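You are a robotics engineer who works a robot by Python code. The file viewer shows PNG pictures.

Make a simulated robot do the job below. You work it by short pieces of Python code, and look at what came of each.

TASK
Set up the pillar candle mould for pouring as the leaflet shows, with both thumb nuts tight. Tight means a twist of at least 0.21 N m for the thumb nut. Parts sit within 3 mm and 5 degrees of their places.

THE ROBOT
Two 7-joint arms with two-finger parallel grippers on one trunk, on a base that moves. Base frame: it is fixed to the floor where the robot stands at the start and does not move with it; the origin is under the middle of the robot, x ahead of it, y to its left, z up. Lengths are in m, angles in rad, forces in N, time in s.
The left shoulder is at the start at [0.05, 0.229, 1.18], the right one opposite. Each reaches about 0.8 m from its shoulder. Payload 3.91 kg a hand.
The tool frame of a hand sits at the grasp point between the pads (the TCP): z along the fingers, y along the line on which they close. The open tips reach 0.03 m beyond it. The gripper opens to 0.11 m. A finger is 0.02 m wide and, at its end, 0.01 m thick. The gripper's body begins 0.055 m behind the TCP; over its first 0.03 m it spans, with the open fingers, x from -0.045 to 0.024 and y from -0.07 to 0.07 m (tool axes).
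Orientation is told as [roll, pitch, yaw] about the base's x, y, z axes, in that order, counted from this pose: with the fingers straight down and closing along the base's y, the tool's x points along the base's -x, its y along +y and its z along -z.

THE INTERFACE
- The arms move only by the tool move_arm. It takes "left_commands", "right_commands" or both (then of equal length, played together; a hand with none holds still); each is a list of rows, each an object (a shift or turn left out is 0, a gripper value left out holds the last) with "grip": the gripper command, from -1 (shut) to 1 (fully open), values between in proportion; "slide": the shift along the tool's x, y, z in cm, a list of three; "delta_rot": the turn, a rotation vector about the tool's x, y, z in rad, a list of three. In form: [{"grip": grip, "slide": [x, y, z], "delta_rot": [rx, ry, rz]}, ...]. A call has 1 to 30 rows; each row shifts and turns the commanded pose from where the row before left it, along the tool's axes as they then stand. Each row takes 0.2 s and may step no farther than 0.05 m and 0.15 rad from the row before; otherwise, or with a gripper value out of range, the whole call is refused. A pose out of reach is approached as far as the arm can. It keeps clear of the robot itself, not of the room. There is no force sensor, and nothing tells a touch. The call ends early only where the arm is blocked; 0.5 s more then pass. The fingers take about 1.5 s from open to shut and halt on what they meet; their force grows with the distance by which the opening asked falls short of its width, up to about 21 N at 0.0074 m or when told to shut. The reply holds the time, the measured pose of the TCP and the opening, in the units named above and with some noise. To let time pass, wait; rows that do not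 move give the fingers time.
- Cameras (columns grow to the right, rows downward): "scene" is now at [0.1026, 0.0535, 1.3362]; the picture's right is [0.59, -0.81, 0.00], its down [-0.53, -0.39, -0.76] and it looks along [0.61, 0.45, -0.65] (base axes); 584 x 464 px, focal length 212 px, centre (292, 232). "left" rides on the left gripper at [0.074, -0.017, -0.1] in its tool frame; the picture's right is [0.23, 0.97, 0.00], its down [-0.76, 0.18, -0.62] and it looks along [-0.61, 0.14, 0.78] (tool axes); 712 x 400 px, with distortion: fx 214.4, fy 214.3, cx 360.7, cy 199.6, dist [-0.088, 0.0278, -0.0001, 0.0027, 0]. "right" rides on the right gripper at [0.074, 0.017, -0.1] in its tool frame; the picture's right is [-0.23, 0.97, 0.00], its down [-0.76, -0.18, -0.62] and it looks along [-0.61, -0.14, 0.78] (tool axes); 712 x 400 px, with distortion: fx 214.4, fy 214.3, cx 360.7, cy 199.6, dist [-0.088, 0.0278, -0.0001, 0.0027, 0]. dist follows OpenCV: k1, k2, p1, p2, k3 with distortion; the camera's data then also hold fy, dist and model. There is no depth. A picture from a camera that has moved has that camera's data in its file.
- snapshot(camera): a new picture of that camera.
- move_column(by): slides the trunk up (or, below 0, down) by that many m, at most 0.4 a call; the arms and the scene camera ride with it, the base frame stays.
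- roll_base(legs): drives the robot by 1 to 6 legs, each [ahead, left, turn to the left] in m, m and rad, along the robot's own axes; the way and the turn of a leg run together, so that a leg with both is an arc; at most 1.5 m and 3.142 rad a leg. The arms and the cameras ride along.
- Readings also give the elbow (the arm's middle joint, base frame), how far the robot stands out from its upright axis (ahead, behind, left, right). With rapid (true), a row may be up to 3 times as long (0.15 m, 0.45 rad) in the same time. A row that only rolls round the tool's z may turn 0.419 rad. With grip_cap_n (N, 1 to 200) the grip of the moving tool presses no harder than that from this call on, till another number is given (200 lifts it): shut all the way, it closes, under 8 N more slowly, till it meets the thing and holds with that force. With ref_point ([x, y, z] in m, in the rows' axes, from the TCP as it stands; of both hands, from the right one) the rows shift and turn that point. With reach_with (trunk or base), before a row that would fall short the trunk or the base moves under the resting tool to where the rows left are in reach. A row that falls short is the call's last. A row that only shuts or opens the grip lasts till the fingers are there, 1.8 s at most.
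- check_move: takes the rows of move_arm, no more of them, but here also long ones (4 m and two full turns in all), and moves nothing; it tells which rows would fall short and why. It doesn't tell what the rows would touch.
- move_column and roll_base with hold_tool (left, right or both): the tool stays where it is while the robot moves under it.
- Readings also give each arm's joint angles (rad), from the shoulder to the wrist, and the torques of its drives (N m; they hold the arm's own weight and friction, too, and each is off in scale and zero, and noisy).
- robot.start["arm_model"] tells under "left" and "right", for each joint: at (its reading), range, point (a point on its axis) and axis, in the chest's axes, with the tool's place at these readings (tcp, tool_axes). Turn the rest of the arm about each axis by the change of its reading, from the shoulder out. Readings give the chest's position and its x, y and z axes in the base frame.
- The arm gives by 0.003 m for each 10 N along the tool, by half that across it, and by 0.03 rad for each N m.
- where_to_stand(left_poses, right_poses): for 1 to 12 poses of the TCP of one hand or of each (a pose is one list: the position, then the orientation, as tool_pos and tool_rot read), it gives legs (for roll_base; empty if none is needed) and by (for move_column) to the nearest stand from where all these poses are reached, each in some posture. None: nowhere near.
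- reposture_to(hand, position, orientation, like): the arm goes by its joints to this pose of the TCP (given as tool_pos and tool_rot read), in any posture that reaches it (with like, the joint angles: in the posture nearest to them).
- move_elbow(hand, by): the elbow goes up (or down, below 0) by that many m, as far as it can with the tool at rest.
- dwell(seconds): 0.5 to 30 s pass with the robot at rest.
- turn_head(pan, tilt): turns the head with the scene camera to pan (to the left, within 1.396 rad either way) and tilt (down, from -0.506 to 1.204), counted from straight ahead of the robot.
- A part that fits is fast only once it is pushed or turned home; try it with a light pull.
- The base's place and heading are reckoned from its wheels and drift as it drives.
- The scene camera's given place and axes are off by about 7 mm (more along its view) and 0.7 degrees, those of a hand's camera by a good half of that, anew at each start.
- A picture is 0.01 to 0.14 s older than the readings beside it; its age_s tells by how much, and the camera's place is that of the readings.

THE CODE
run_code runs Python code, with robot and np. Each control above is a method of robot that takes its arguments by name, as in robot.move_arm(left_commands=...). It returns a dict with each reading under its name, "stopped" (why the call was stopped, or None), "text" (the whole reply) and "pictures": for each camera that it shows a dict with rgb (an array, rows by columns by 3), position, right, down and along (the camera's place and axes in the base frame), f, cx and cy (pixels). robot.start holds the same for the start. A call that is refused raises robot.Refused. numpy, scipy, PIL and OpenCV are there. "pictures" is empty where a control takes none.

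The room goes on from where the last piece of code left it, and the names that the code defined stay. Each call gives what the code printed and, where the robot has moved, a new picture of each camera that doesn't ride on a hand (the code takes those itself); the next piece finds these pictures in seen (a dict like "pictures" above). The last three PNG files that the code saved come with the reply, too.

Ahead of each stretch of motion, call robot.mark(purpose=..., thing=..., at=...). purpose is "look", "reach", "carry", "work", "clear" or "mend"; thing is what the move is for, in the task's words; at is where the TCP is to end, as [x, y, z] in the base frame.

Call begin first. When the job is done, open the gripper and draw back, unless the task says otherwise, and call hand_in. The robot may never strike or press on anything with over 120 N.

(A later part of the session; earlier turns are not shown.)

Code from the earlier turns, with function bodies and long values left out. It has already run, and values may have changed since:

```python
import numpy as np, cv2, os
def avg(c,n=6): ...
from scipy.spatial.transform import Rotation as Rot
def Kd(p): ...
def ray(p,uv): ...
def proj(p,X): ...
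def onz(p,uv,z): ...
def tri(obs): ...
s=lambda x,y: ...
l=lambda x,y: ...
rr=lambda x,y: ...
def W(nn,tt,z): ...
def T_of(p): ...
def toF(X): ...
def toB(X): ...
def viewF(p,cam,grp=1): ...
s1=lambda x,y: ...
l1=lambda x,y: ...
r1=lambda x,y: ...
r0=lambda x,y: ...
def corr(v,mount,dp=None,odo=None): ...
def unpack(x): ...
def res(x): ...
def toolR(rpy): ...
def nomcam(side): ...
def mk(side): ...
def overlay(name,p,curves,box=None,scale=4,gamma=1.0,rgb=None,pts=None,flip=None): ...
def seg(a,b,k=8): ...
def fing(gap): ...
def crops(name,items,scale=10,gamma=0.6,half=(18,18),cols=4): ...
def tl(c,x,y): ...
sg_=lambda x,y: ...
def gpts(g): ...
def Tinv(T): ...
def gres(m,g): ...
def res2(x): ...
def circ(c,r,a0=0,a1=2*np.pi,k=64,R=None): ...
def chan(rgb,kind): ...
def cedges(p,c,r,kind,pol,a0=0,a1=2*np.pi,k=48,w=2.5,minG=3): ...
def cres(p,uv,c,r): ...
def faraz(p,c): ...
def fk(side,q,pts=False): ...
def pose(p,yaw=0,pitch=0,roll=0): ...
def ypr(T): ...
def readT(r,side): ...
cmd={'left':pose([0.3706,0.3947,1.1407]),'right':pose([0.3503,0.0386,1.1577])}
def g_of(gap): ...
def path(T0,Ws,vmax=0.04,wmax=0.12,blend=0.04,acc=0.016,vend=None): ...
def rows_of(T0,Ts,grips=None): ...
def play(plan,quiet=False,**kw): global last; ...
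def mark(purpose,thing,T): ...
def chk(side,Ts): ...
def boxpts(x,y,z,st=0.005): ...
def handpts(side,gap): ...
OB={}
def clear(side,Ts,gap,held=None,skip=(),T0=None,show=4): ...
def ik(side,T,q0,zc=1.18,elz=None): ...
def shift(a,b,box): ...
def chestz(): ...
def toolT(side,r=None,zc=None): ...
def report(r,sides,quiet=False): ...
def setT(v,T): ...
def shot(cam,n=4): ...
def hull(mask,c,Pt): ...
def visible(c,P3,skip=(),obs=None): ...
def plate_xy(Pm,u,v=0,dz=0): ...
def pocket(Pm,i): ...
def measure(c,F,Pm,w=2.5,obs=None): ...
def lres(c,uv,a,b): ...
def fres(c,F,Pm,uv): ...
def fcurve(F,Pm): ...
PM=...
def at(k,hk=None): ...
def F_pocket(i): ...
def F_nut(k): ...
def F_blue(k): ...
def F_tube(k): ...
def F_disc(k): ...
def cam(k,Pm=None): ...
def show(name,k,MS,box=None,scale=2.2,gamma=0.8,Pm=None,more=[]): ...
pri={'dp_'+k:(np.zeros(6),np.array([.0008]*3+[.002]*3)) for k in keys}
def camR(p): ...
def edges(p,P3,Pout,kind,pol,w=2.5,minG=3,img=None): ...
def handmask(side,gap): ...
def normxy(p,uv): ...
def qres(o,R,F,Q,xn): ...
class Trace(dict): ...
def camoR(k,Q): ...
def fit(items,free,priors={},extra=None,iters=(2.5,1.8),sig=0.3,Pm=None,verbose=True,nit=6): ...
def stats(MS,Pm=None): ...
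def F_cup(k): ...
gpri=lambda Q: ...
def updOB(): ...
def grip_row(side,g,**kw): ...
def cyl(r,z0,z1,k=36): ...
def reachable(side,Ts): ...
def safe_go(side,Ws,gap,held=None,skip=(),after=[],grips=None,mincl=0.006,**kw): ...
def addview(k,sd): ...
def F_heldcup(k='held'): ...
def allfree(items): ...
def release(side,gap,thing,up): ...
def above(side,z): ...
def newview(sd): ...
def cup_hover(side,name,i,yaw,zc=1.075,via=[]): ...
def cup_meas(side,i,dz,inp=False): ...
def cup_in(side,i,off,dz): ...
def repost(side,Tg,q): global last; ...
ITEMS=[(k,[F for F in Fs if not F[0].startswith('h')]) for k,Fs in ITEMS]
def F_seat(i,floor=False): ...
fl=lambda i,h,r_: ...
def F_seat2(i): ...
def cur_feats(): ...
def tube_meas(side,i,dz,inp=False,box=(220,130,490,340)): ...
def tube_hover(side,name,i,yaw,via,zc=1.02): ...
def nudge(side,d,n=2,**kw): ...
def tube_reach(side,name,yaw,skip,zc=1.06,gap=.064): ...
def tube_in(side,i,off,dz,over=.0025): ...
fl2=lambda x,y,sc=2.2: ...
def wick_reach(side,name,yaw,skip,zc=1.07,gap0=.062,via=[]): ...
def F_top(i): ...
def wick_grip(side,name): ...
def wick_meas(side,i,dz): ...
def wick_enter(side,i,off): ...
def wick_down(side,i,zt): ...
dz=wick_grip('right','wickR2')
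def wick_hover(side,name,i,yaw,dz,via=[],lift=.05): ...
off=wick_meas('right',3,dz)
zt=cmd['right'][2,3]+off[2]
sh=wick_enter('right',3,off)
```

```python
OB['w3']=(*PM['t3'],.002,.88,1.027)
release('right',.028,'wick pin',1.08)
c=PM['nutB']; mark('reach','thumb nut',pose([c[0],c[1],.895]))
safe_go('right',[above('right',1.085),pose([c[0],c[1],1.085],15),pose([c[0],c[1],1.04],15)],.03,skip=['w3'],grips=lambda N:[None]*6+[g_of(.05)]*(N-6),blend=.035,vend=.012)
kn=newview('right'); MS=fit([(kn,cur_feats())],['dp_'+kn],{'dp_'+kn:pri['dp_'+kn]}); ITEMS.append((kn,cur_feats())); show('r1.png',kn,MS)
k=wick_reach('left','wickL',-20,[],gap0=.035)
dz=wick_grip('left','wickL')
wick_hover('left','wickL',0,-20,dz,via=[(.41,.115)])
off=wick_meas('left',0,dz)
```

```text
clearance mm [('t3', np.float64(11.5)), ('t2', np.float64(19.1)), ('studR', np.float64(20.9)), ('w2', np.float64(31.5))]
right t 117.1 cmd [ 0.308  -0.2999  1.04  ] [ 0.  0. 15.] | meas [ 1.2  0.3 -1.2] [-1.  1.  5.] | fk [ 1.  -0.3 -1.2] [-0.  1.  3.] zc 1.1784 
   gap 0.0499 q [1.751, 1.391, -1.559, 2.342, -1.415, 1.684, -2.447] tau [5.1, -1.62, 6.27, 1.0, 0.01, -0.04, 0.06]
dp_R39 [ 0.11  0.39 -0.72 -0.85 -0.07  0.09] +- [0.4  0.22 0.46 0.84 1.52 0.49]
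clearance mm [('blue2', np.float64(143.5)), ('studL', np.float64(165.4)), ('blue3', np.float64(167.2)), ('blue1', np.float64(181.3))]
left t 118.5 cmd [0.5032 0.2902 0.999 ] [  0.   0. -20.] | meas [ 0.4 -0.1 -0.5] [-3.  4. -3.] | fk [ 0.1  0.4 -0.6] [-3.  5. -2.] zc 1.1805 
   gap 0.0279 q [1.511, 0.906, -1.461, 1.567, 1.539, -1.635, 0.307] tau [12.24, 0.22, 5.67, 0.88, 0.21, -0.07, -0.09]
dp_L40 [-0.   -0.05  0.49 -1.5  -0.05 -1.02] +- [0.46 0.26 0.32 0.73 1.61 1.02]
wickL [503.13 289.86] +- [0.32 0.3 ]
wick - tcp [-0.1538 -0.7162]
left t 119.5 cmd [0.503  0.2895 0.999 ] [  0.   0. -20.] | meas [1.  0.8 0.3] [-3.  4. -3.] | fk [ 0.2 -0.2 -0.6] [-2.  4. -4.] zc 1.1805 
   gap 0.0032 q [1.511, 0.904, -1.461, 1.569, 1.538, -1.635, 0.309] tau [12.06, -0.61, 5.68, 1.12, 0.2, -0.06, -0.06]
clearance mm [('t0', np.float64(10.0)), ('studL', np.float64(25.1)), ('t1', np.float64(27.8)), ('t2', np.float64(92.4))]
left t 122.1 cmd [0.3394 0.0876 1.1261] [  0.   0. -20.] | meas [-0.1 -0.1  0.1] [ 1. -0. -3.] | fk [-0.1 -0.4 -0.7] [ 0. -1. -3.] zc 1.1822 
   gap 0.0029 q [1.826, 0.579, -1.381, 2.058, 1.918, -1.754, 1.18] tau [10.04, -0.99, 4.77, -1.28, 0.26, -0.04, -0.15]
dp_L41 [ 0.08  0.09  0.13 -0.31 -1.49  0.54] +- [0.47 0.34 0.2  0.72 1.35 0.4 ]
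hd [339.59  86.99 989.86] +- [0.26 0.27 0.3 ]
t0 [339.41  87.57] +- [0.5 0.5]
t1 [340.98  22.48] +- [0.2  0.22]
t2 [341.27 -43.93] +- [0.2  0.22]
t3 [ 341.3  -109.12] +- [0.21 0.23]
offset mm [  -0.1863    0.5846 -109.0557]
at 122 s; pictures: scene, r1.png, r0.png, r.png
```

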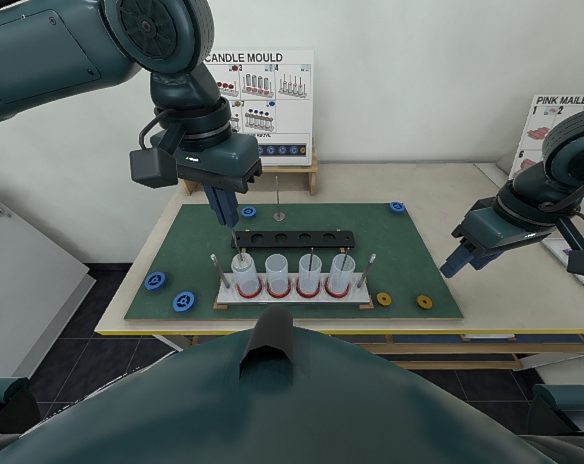

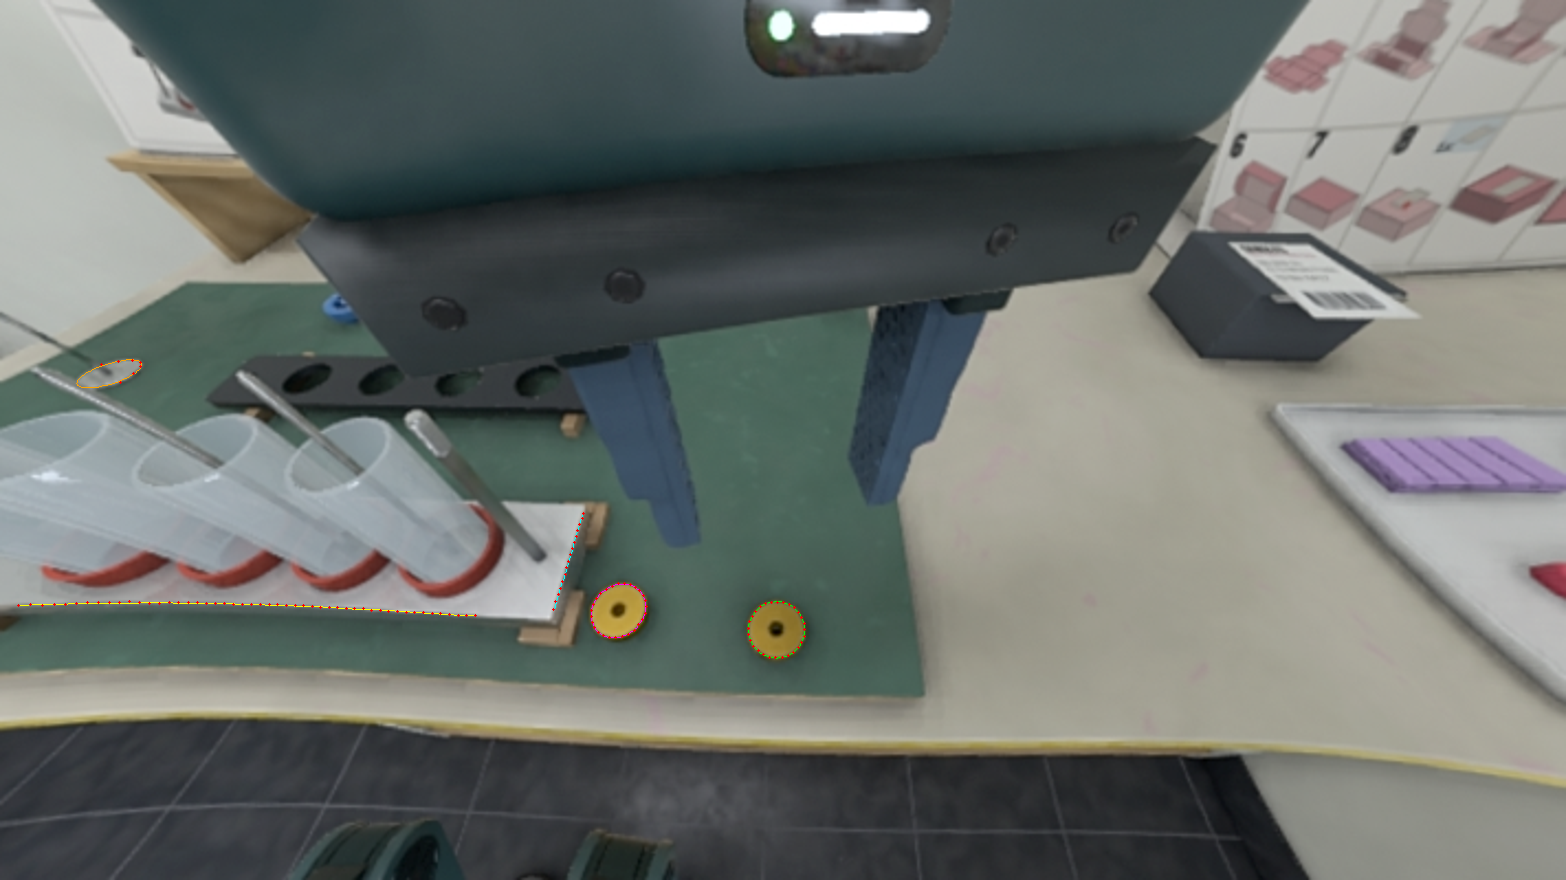

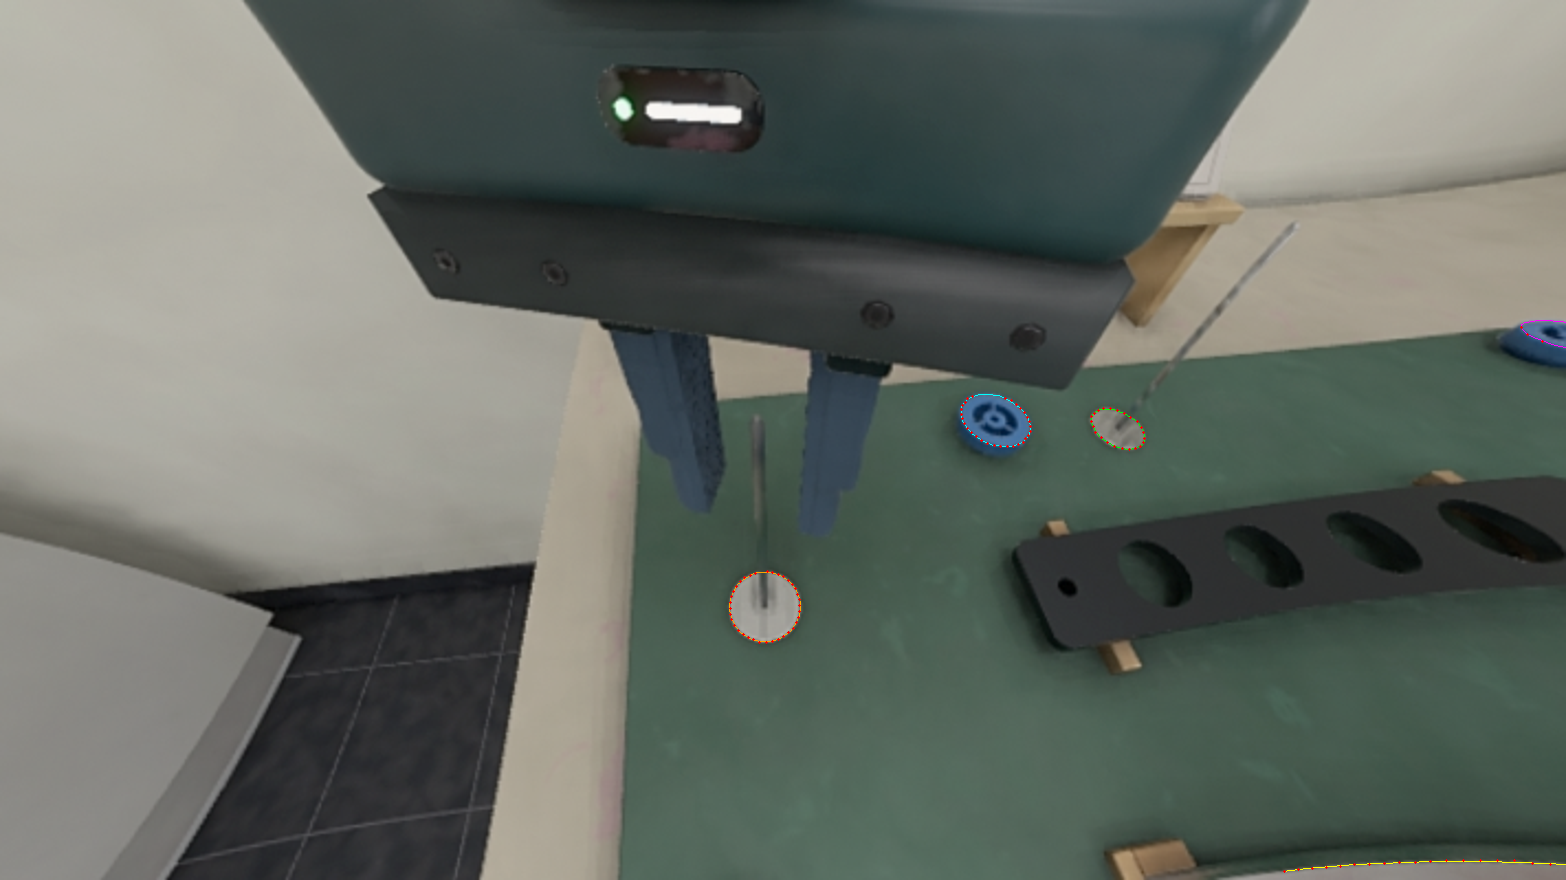

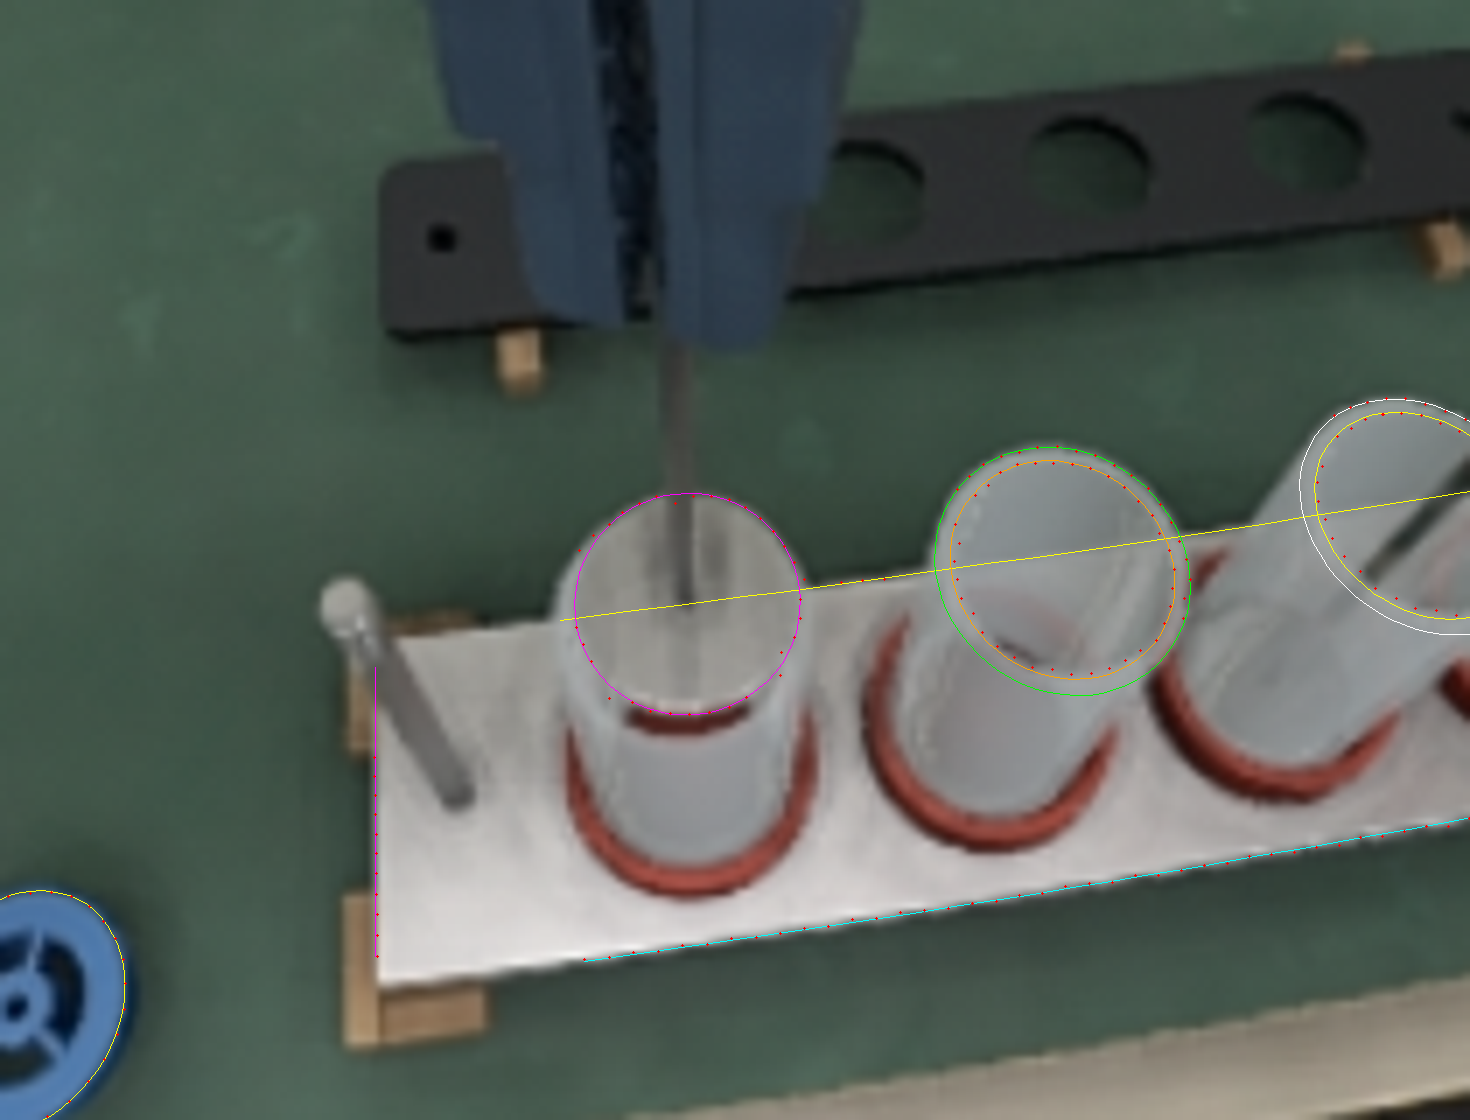

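```python
PM['t0']=np.array([.3397,.0880]); off[:2]=PM['t0']-PM['hd'][:2]; zt=cmd['left'][2,3]+off[2]
sh=wick_enter('left',0,off); os.replace('r1.png','r0.png'); assert np.abs(sh).max()<.4
wick_down('left',0,zt); print('disc bottom z',toolT('left')[2,3]-dz)
```

```text
left t 123.3 cmd [0.3395 0.0886 1.1061] [  0.   0. -20.] | meas [-1.1  0.6 -0.1] [ 0.  1. -3.] | fk [-0.1  0.2 -0.8] [-0.  1. -2.] zc 1.1822 
   gap 0.0029 q [1.787, 0.592, -1.405, 2.087, 1.873, -1.726, 1.183] tau [10.05, -0.23, 4.78, -0.64, 0.11, 0.03, -0.07]
disc shift px [0.03 0.01]
left t 125.0 cmd [0.3395 0.0886 1.0161] [  0.   0. -20.] | meas [0.7 0.2 2. ] [-0. -1. -3.] | fk [ 0.5 -0.2  0.8] [-0. -1. -2.] zc 1.1822 
   gap 0.0029 q [1.618, 0.609, -1.532, 2.157, 1.639, -1.604, 1.199] tau [8.84, -0.27, 3.69, 0.99, 0.11, 0.1, -0.01]
TCP z 1.0168910180632178
disc bottom z 0.8797664680140609
at 125 s; pictures: scene, r0.png, r1.png
```

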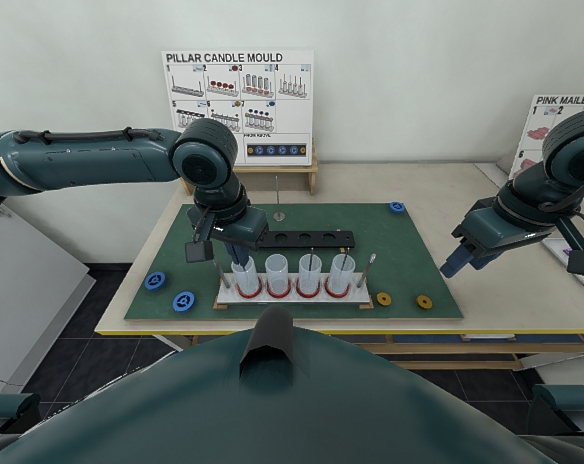

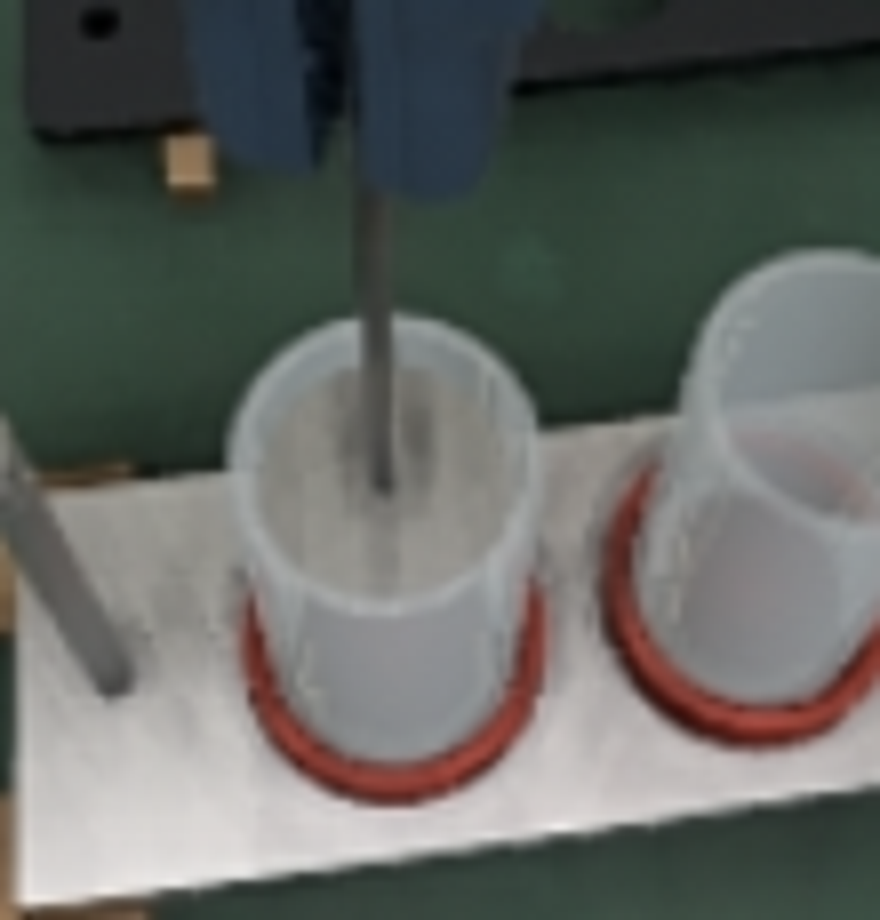

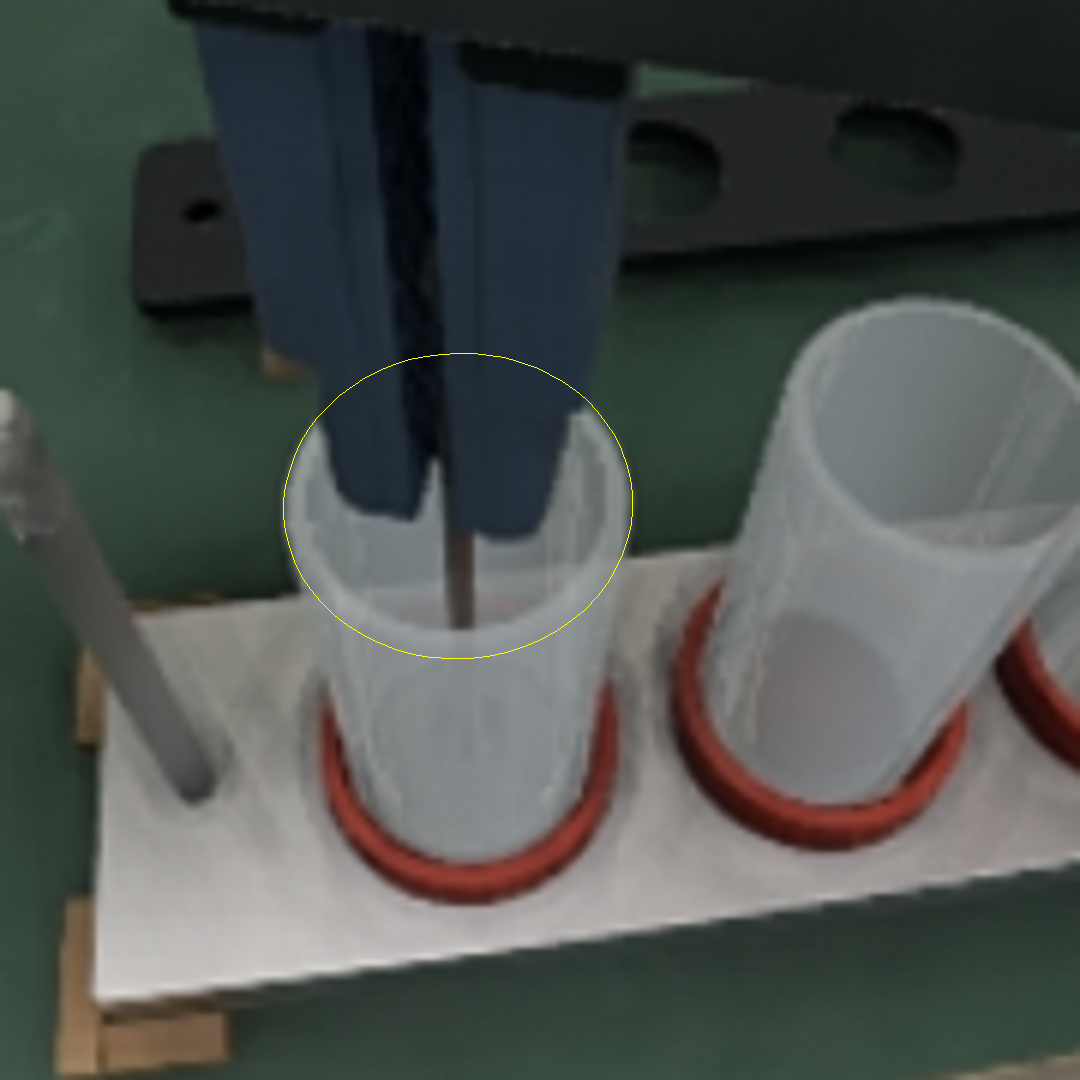

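```python
OB['w0']=(*PM['t0'],.002,.88,1.027)
release('left',.028,'wick pin',1.08)
k=wick_reach('left','wickB',-20,['w0'],zc=1.08,gap0=.028)
dz=wick_grip('left','wickB')
wick_hover('left','wickB',1,-20,dz,via=[(.42,.025)])
off=wick_meas('left',1,dz)
```

```text
clearance mm [('t0', np.float64(11.9)), ('studL', np.float64(19.6)), ('t1', np.float64(22.1)), ('w2', np.float64(82.5))]
left t 128.9 cmd [0.5907 0.0332 0.999 ] [  0.   0. -20.] | meas [ 0.  -2.   0.4] [ 1. -3. -3.] | fk [ 0.  -0.6 -0.2] [ 2. -4. -2.] zc 1.1838 
   gap 0.0277 q [1.578, 0.058, -1.566, 0.819, 1.569, -1.578, 0.41] tau [15.6, -0.36, 3.88, 0.55, 0.16, -0.01, -0.14]
dp_L44 [-0.74 -0.1  -0.06 -1.64  0.87  1.54] +- [0.41 0.47 0.37 1.13 1.69 0.72]
wickB [590.81  33.02] +- [0.23 0.27]
wick - tcp [0.8796 0.4905]
left t 129.6 cmd [0.5915 0.0337 0.999 ] [  0.   0. -20.] | meas [-0.7 -1.2 -0.9] [ 2. -2. -4.] | fk [ 0.1 -1.1 -0.8] [-0. -2. -2.] zc 1.1838 
   gap 0.0032 q [1.576, 0.054, -1.564, 0.808, 1.569, -1.578, 0.403] tau [15.74, -0.68, 3.8, 1.14, 0.22, 0.0, -0.03]
clearance mm [('t1', np.float64(10.0)), ('t0', np.float64(27.3)), ('t2', np.float64(28.6)), ('w0', np.float64(45.6))]
left t 132.0 cmd [0.341  0.0225 1.1259] [  0.   0. -20.] | meas [-1.1  0.6 -0.7] [-2.  1. -2.] | fk [-0.9  0.2 -1.4] [ 1. -2. -1.] zc 1.1815 
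   gap 0.0032 q [1.815, 0.36, -1.379, 1.932, 1.885, -1.744, 1.271] tau [11.26, -0.41, 5.26, -1.08, 0.27, -0.15, -0.15]
dp_L45 [ 0.44  0.2  -0.33 -1.82 -1.55 -0.71] +- [0.38 0.35 0.16 0.72 1.07 0.38]
hd [340.49  22.64 989.15] +- [0.26 0.28 0.3 ]
t0 [339.59  87.83] +- [0.19 0.21]
t1 [340.98  22.48] +- [0.5 0.5]
t2 [341.28 -43.84] +- [0.19 0.21]
t3 [ 341.28 -108.88] +- [0.19 0.21]
offset mm [   0.4915   -0.1658 -108.3516]
at 132 s; pictures: scene, r0.png, r.png
```

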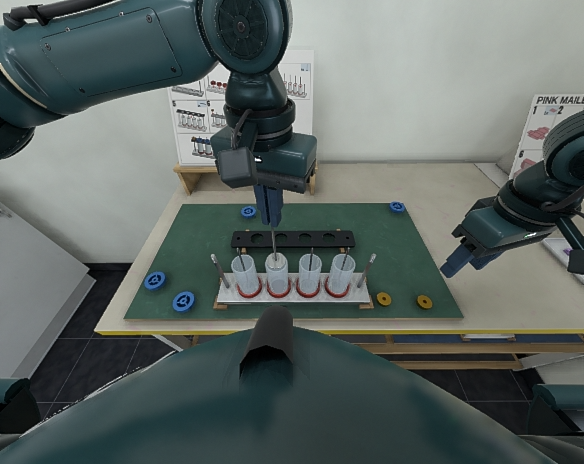

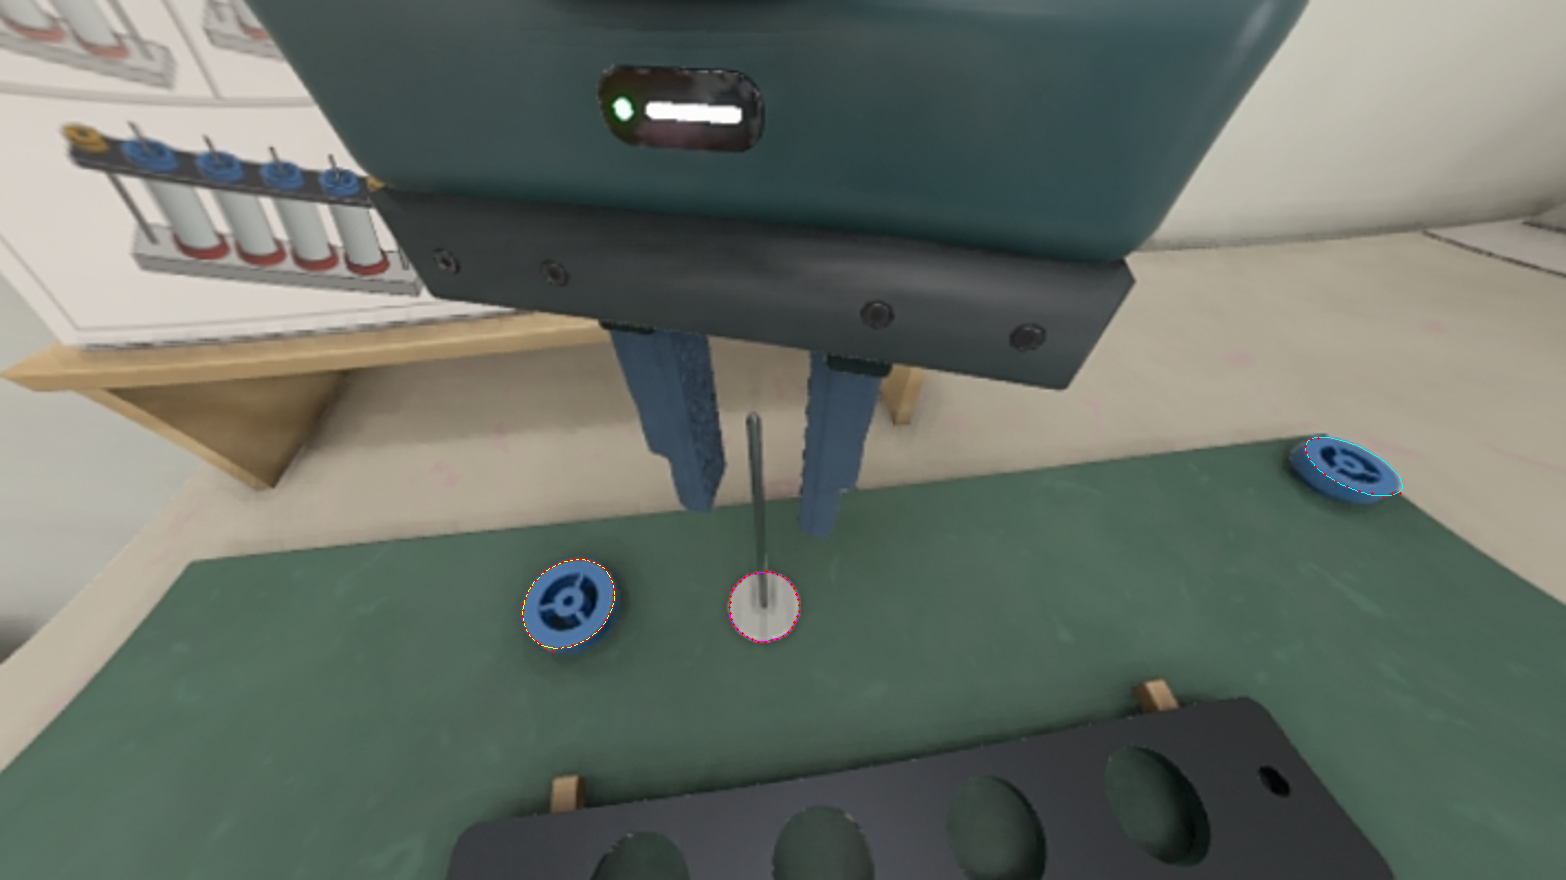

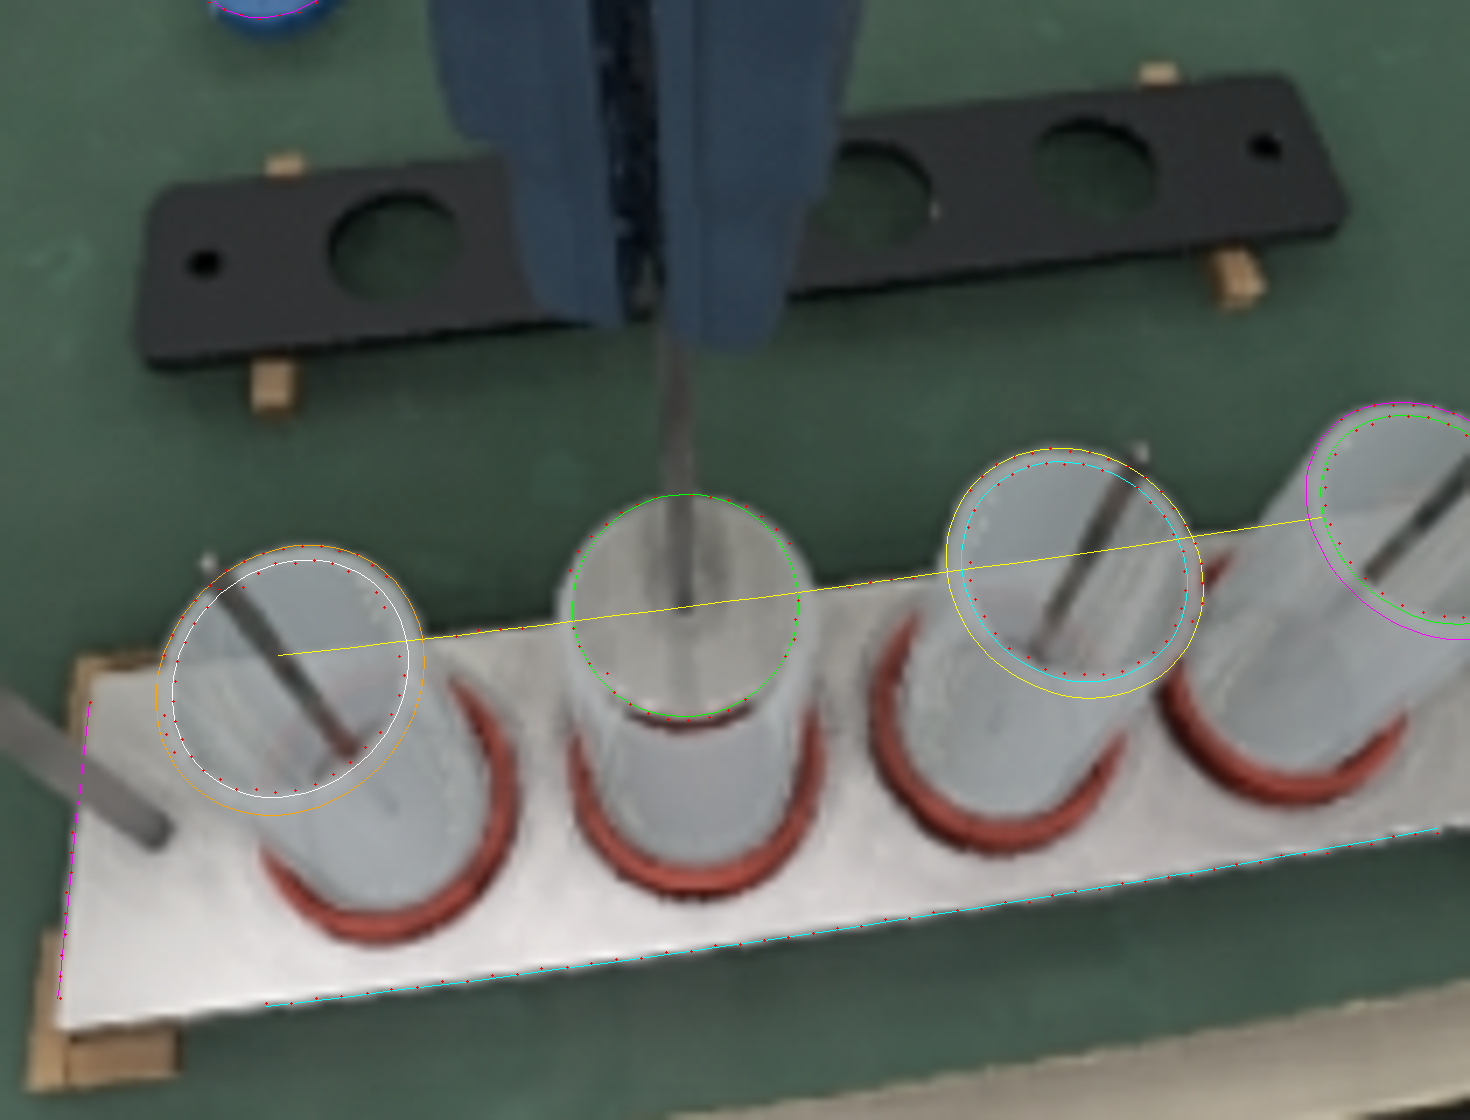

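```python
off[0]-=.0002; zt=cmd['left'][2,3]+off[2]-.0003
sh=wick_enter('left',1,off); assert np.abs(sh).max()<.4
wick_down('left',1,zt); print('disc bottom z',toolT('left')[2,3]-dz)
overlay('r0.png',cam('L44'),[],(20,40,200,145),8,1.0)
overlay('r2.png',cam('R28'),[],(140,300,320,400),8,0.6)
```

```text
left t 133.1 cmd [0.3413 0.0223 1.1059] [  0.   0. -20.] | meas [-0.1 -1.5 -0.8] [ 2. -2. -3.] | fk [-0.6 -1.3 -1.4] [ 0. -1. -5.] zc 1.1815 
   gap 0.0032 q [1.78, 0.361, -1.407, 1.953, 1.843, -1.714, 1.274] tau [11.22, 0.34, 5.29, -0.4, 0.15, 0.0, -0.08]
disc shift px [-0.07  0.07]
left t 135.0 cmd [0.3413 0.0223 1.0163] [  0.   0. -20.] | meas [0.2 0.7 0.1] [ 1. -4.  0.] | fk [-0.5  0.  -0.1] [ 0. -1. -3.] zc 1.1806 
   gap 0.0032 q [1.642, 0.379, -1.555, 2.023, 1.648, -1.58, 1.293] tau [10.38, -1.05, 4.79, 0.11, 0.21, -0.11, -0.12]
TCP z 1.0161867524509431
disc bottom z 0.879239235576188
at 135 s; pictures: scene, r1.png, r0.png, r2.png
```

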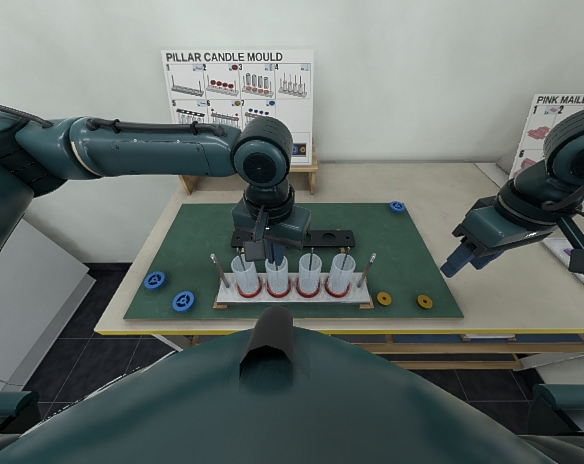

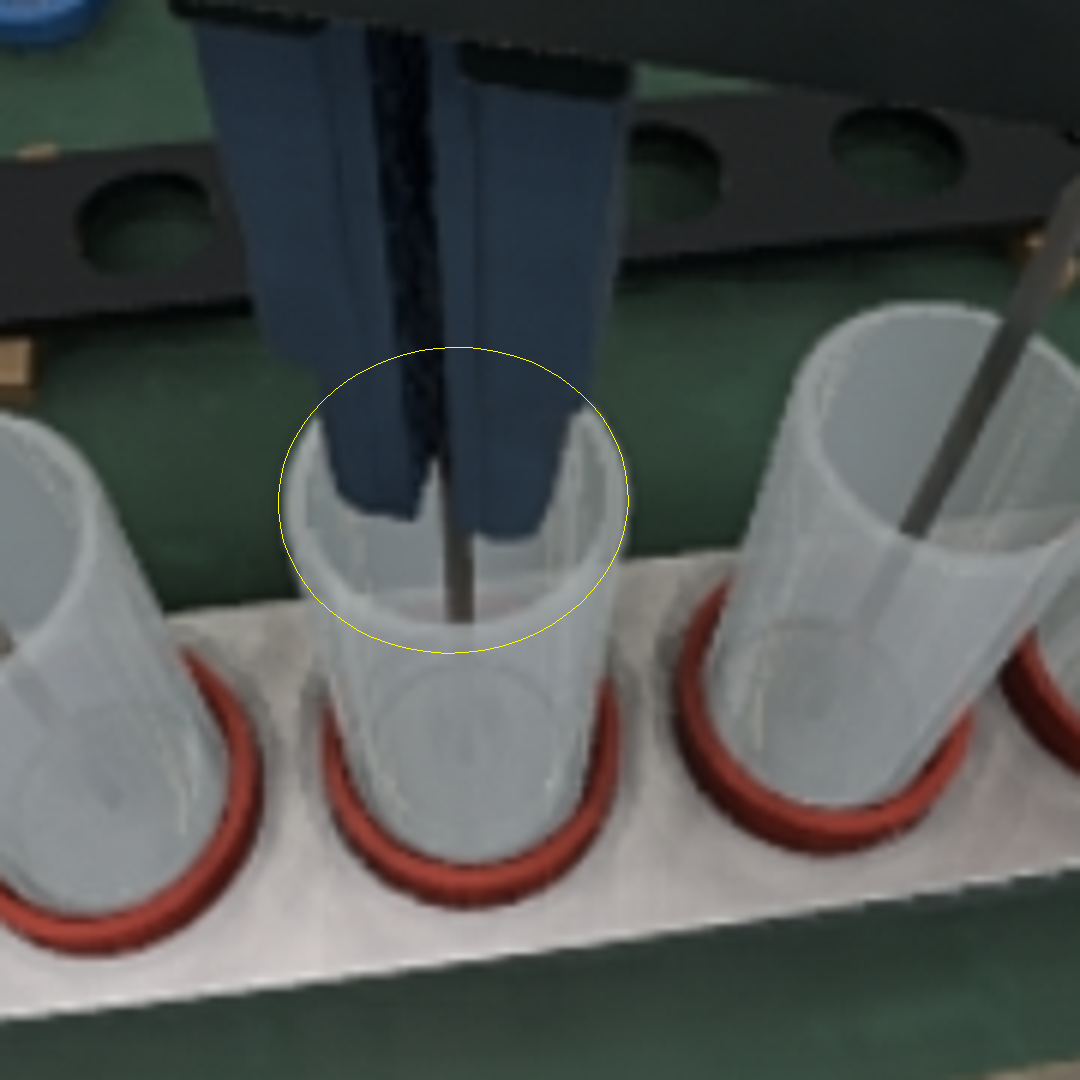

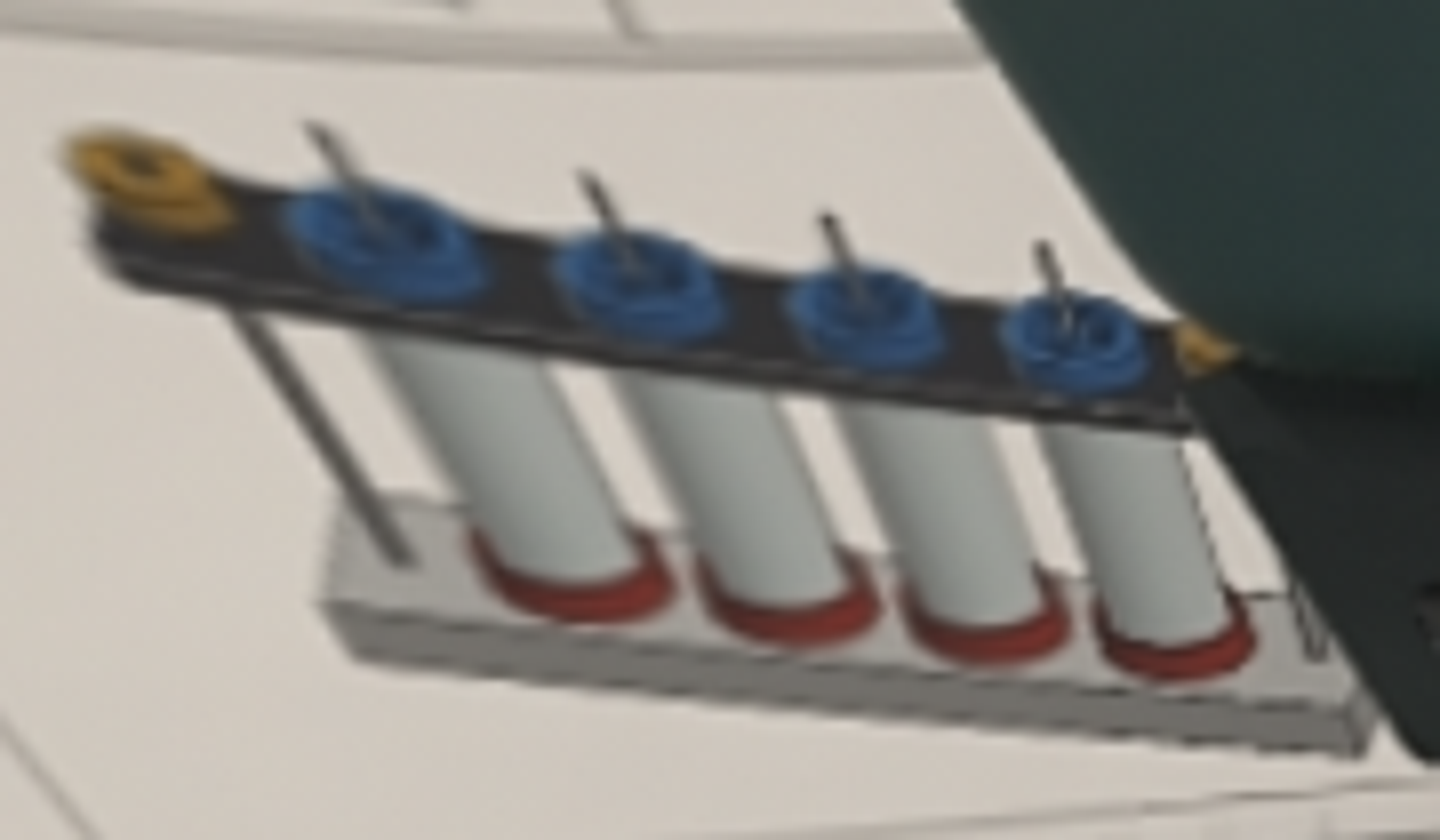

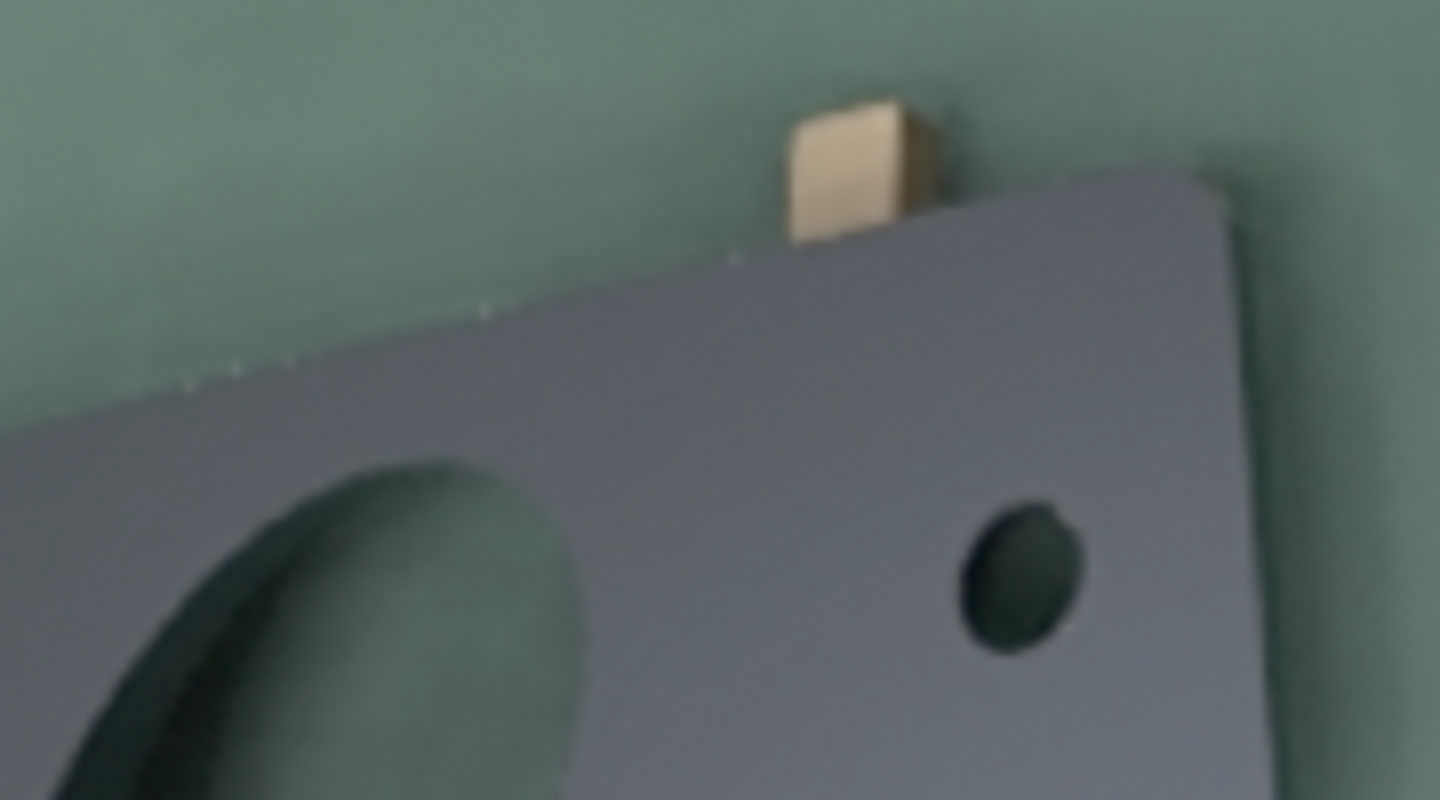

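```python
PM['B']=np.array([.4868,-.0108,.880,0,0,.005]); PM['bw']=np.array([.028]); PM['bl']=np.array([.167]); PM['bh']=np.array([.150]); PM['brs']=np.array([.0048]); PM['brb']=np.array([.018]); PM['bt']=np.array([.008])
def bR(Q,k='B'): return Rot.from_rotvec(Q[k][3:]).as_matrix()
def bP(Q,u,v=0,w=0,k='B'): return Q[k][:3]+bR(Q,k)@np.array([v,u,w])
def F_bar(k='B',c=None,held=False):
    o=[]; sk=('bar',)
    for sg in(1,-1):
        o.append(('bs%d'%sg,'c',(lambda sg:lambda Q:(bP(Q,sg*Q['bh'][0],k=k),Q['brs'][0],bR(Q,k)))(sg),'all','gray',0 if held else 1,sk,3))
    for i in range(4):
        fn=(lambda i:lambda Q:(bP(Q,(1.5-i)*Q['pitch'][0],k=k),Q['brb'][0],bR(Q,k)))(i)
        o.append(('bb%df'%i,'c',fn,'far','r',1,sk,3))
        o.append(('bb%dn'%i,'c',fn,'near','gray' if held else 'green',-1,sk,2))
    cl=(c['position']-PM[k][:3])@bR(PM,k)
    for sg in(1,-1):
        near=sg*cl[0]>PM['bw'][0]
        o.append(('be%d'%sg,'l',(lambda sg:lambda Q:(bP(Q,-.155,sg*Q['bw'][0],k=k),bP(Q,.155,sg*Q['bw'][0],k=k),[sg,0,0]))(sg),70,*(('r',-1) if near else ('g',1)),sk,3))
        near=sg*cl[1]>PM['bl'][0]
        o.append(('bz%d'%sg,'l',(lambda sg:lambda Q:(bP(Q,sg*Q['bl'][0],-.02,k=k),bP(Q,sg*Q['bl'][0],.02,k=k),[0,sg,0]))(sg),12,*(('r',-1) if near else ('g',1)),sk,3))
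    return o
PM['sL']=plate_xy(PM,.15)[:2]; PM['sR']=plate_xy(PM,-.15)[:2]; PM['rs']=np.array([.004]); PM['zs']=np.array([1.0045]); PM['rst']=np.array([.003])
def F_stud(c,z0=.90,z1=.975,top=True):
    o=[]
    for k,nm in(('sL','studL'),('sR','studR')):
        d=PM[k]-c['position'][:2]; L=np.linalg.norm(d)
        if L<.02 or L>.25: continue
        d=d/L; s_=PM['rs'][0]/L
        for sg in(1,-1):
            e=np.array([*(sg*np.array([-d[1],d[0]])*np.sqrt(1-s_*s_)-d*s_),0])
            o.append((k+str(sg),'l',(lambda k,e:lambda Q:(np.array([*Q[k],z0])+e*Q['rs'][0],np.array([*Q[k],z1])+e*Q['rs'][0],e))(k,e),24,'r',0,(nm,),5))
    return o
bk=['R7','R9','R10','R12','R25','R28','R31','L13','L14','L21','L24','L40','L44','R1','L1']
its=[(k,F_bar('B',cam(k))) for k in bk]
MS=fit(its,['B','bw','bl','bh','brs','brb'],{},iters=(3.5,2.5,1.8))
show('r0.png','R28',MS,(0,280,400,400),3.8,.6); show('r1.png','L24',MS,(420,220,712,330),5,.6)
sk_=['R2','R3','R4','R5','L15','L16','L17','L21','L22','L23','R29','R30','R36','R39','L41']
MS2=fit([(k,F_stud(cam(k))) for k in sk_],['sL','sR','rs'],{},iters=(3,2)); stats(MS2)
print(plate_xy(PM,.15),plate_xy(PM,-.15),np.linalg.norm(PM['sL']-PM['sR']))
show('r2.png','R4',MS2,(380,80,580,310),5,.8,more=[circ([*PM['sR'],1.0045],.003),circ([*PM['sR'],1.0035],.004),circ([*PM['sR'],.979],.004)])
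```

```text
B [485.64 -10.21 880.15   0.23   9.02   5.04] +- [0.02 0.02 0.02 0.21 1.4  0.17]
bw [28.15] +- [0.03]
bl [167.89] +- [0.04]
bh [149.87] +- [0.05]
brs [4.64] +- [0.03]
brb [18.24] +- [0.02]
sL [340.14 139.02] +- [0.03 0.02]
sR [ 341.74 -160.49] +- [0.03 0.02]
rs [3.93] +- [0.01]
[('R2', 'sR1', 24, 0.31, 0.31), ('R2', 'sR-1', 19, -0.05, 0.05), ('R3', 'sR1', 10, 0.03, 0.09), ('R3', 'sR-1', 11, -0.2, 0.2), ('R4', 'sR1', 17, 0.04, 0.19), ('R4', 'sR-1', 18, 0.11, 0.19), ('R5', 'sR1', 21, -0.34, 0.34), ('R5', 'sR-1', 18, -0.13, 0.27), ('L15', 'sL1', 20, 0.26, 0.26), ('L15', 'sL-1', 21, 0.27, 0.27), ('L16', 'sL1', 19, -0.37, 0.37), ('L16', 'sL-1', 23, -0.14, 0.4), ('L17', 'sL1', 21, -0.38, 0.38), ('L17', 'sL-1', 22, -0.84, 0.84), ('L21', 'sL1', 23, 0.21, 0.31), ('L21', 'sL-1', 19, 0.55, 0.55), ('L22', 'sL1', 19, -0.0, 0.06), ('L22', 'sL-1', 24, 0.08, 0.16), ('L23', 'sL1', 18, 0.05, 0.1), ('L23', 'sL-1', 24, 0.14, 0.2), ('R29', 'sR1', 24, 0.12, 0.24), ('R29', 'sR-1', 24, 0.0, 0.13), ('R30', 'sR1', 23, 0.09, 0.22), ('R30', 'sR-1', 21, 0.06, 0.16), ('R36', 'sR1', 21, 0.2, 0.31), ('R36', 'sR-1', 18, 0.06, 0.11), ('R39', 'sR1', 12, 0.05, 0.37), ('R39', 'sR-1', 15, 0.0, 0.05), ('L41', 'sL1', 22, 0.15, 0.15), ('L41', 'sL-1', 24, 0.0, 0.08)]
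[0.34   0.1392 0.88  ] [ 0.3416 -0.1608  0.88  ] 0.2995097872744957
at 135 s; pictures: r0.png, r1.png, r2.png
```

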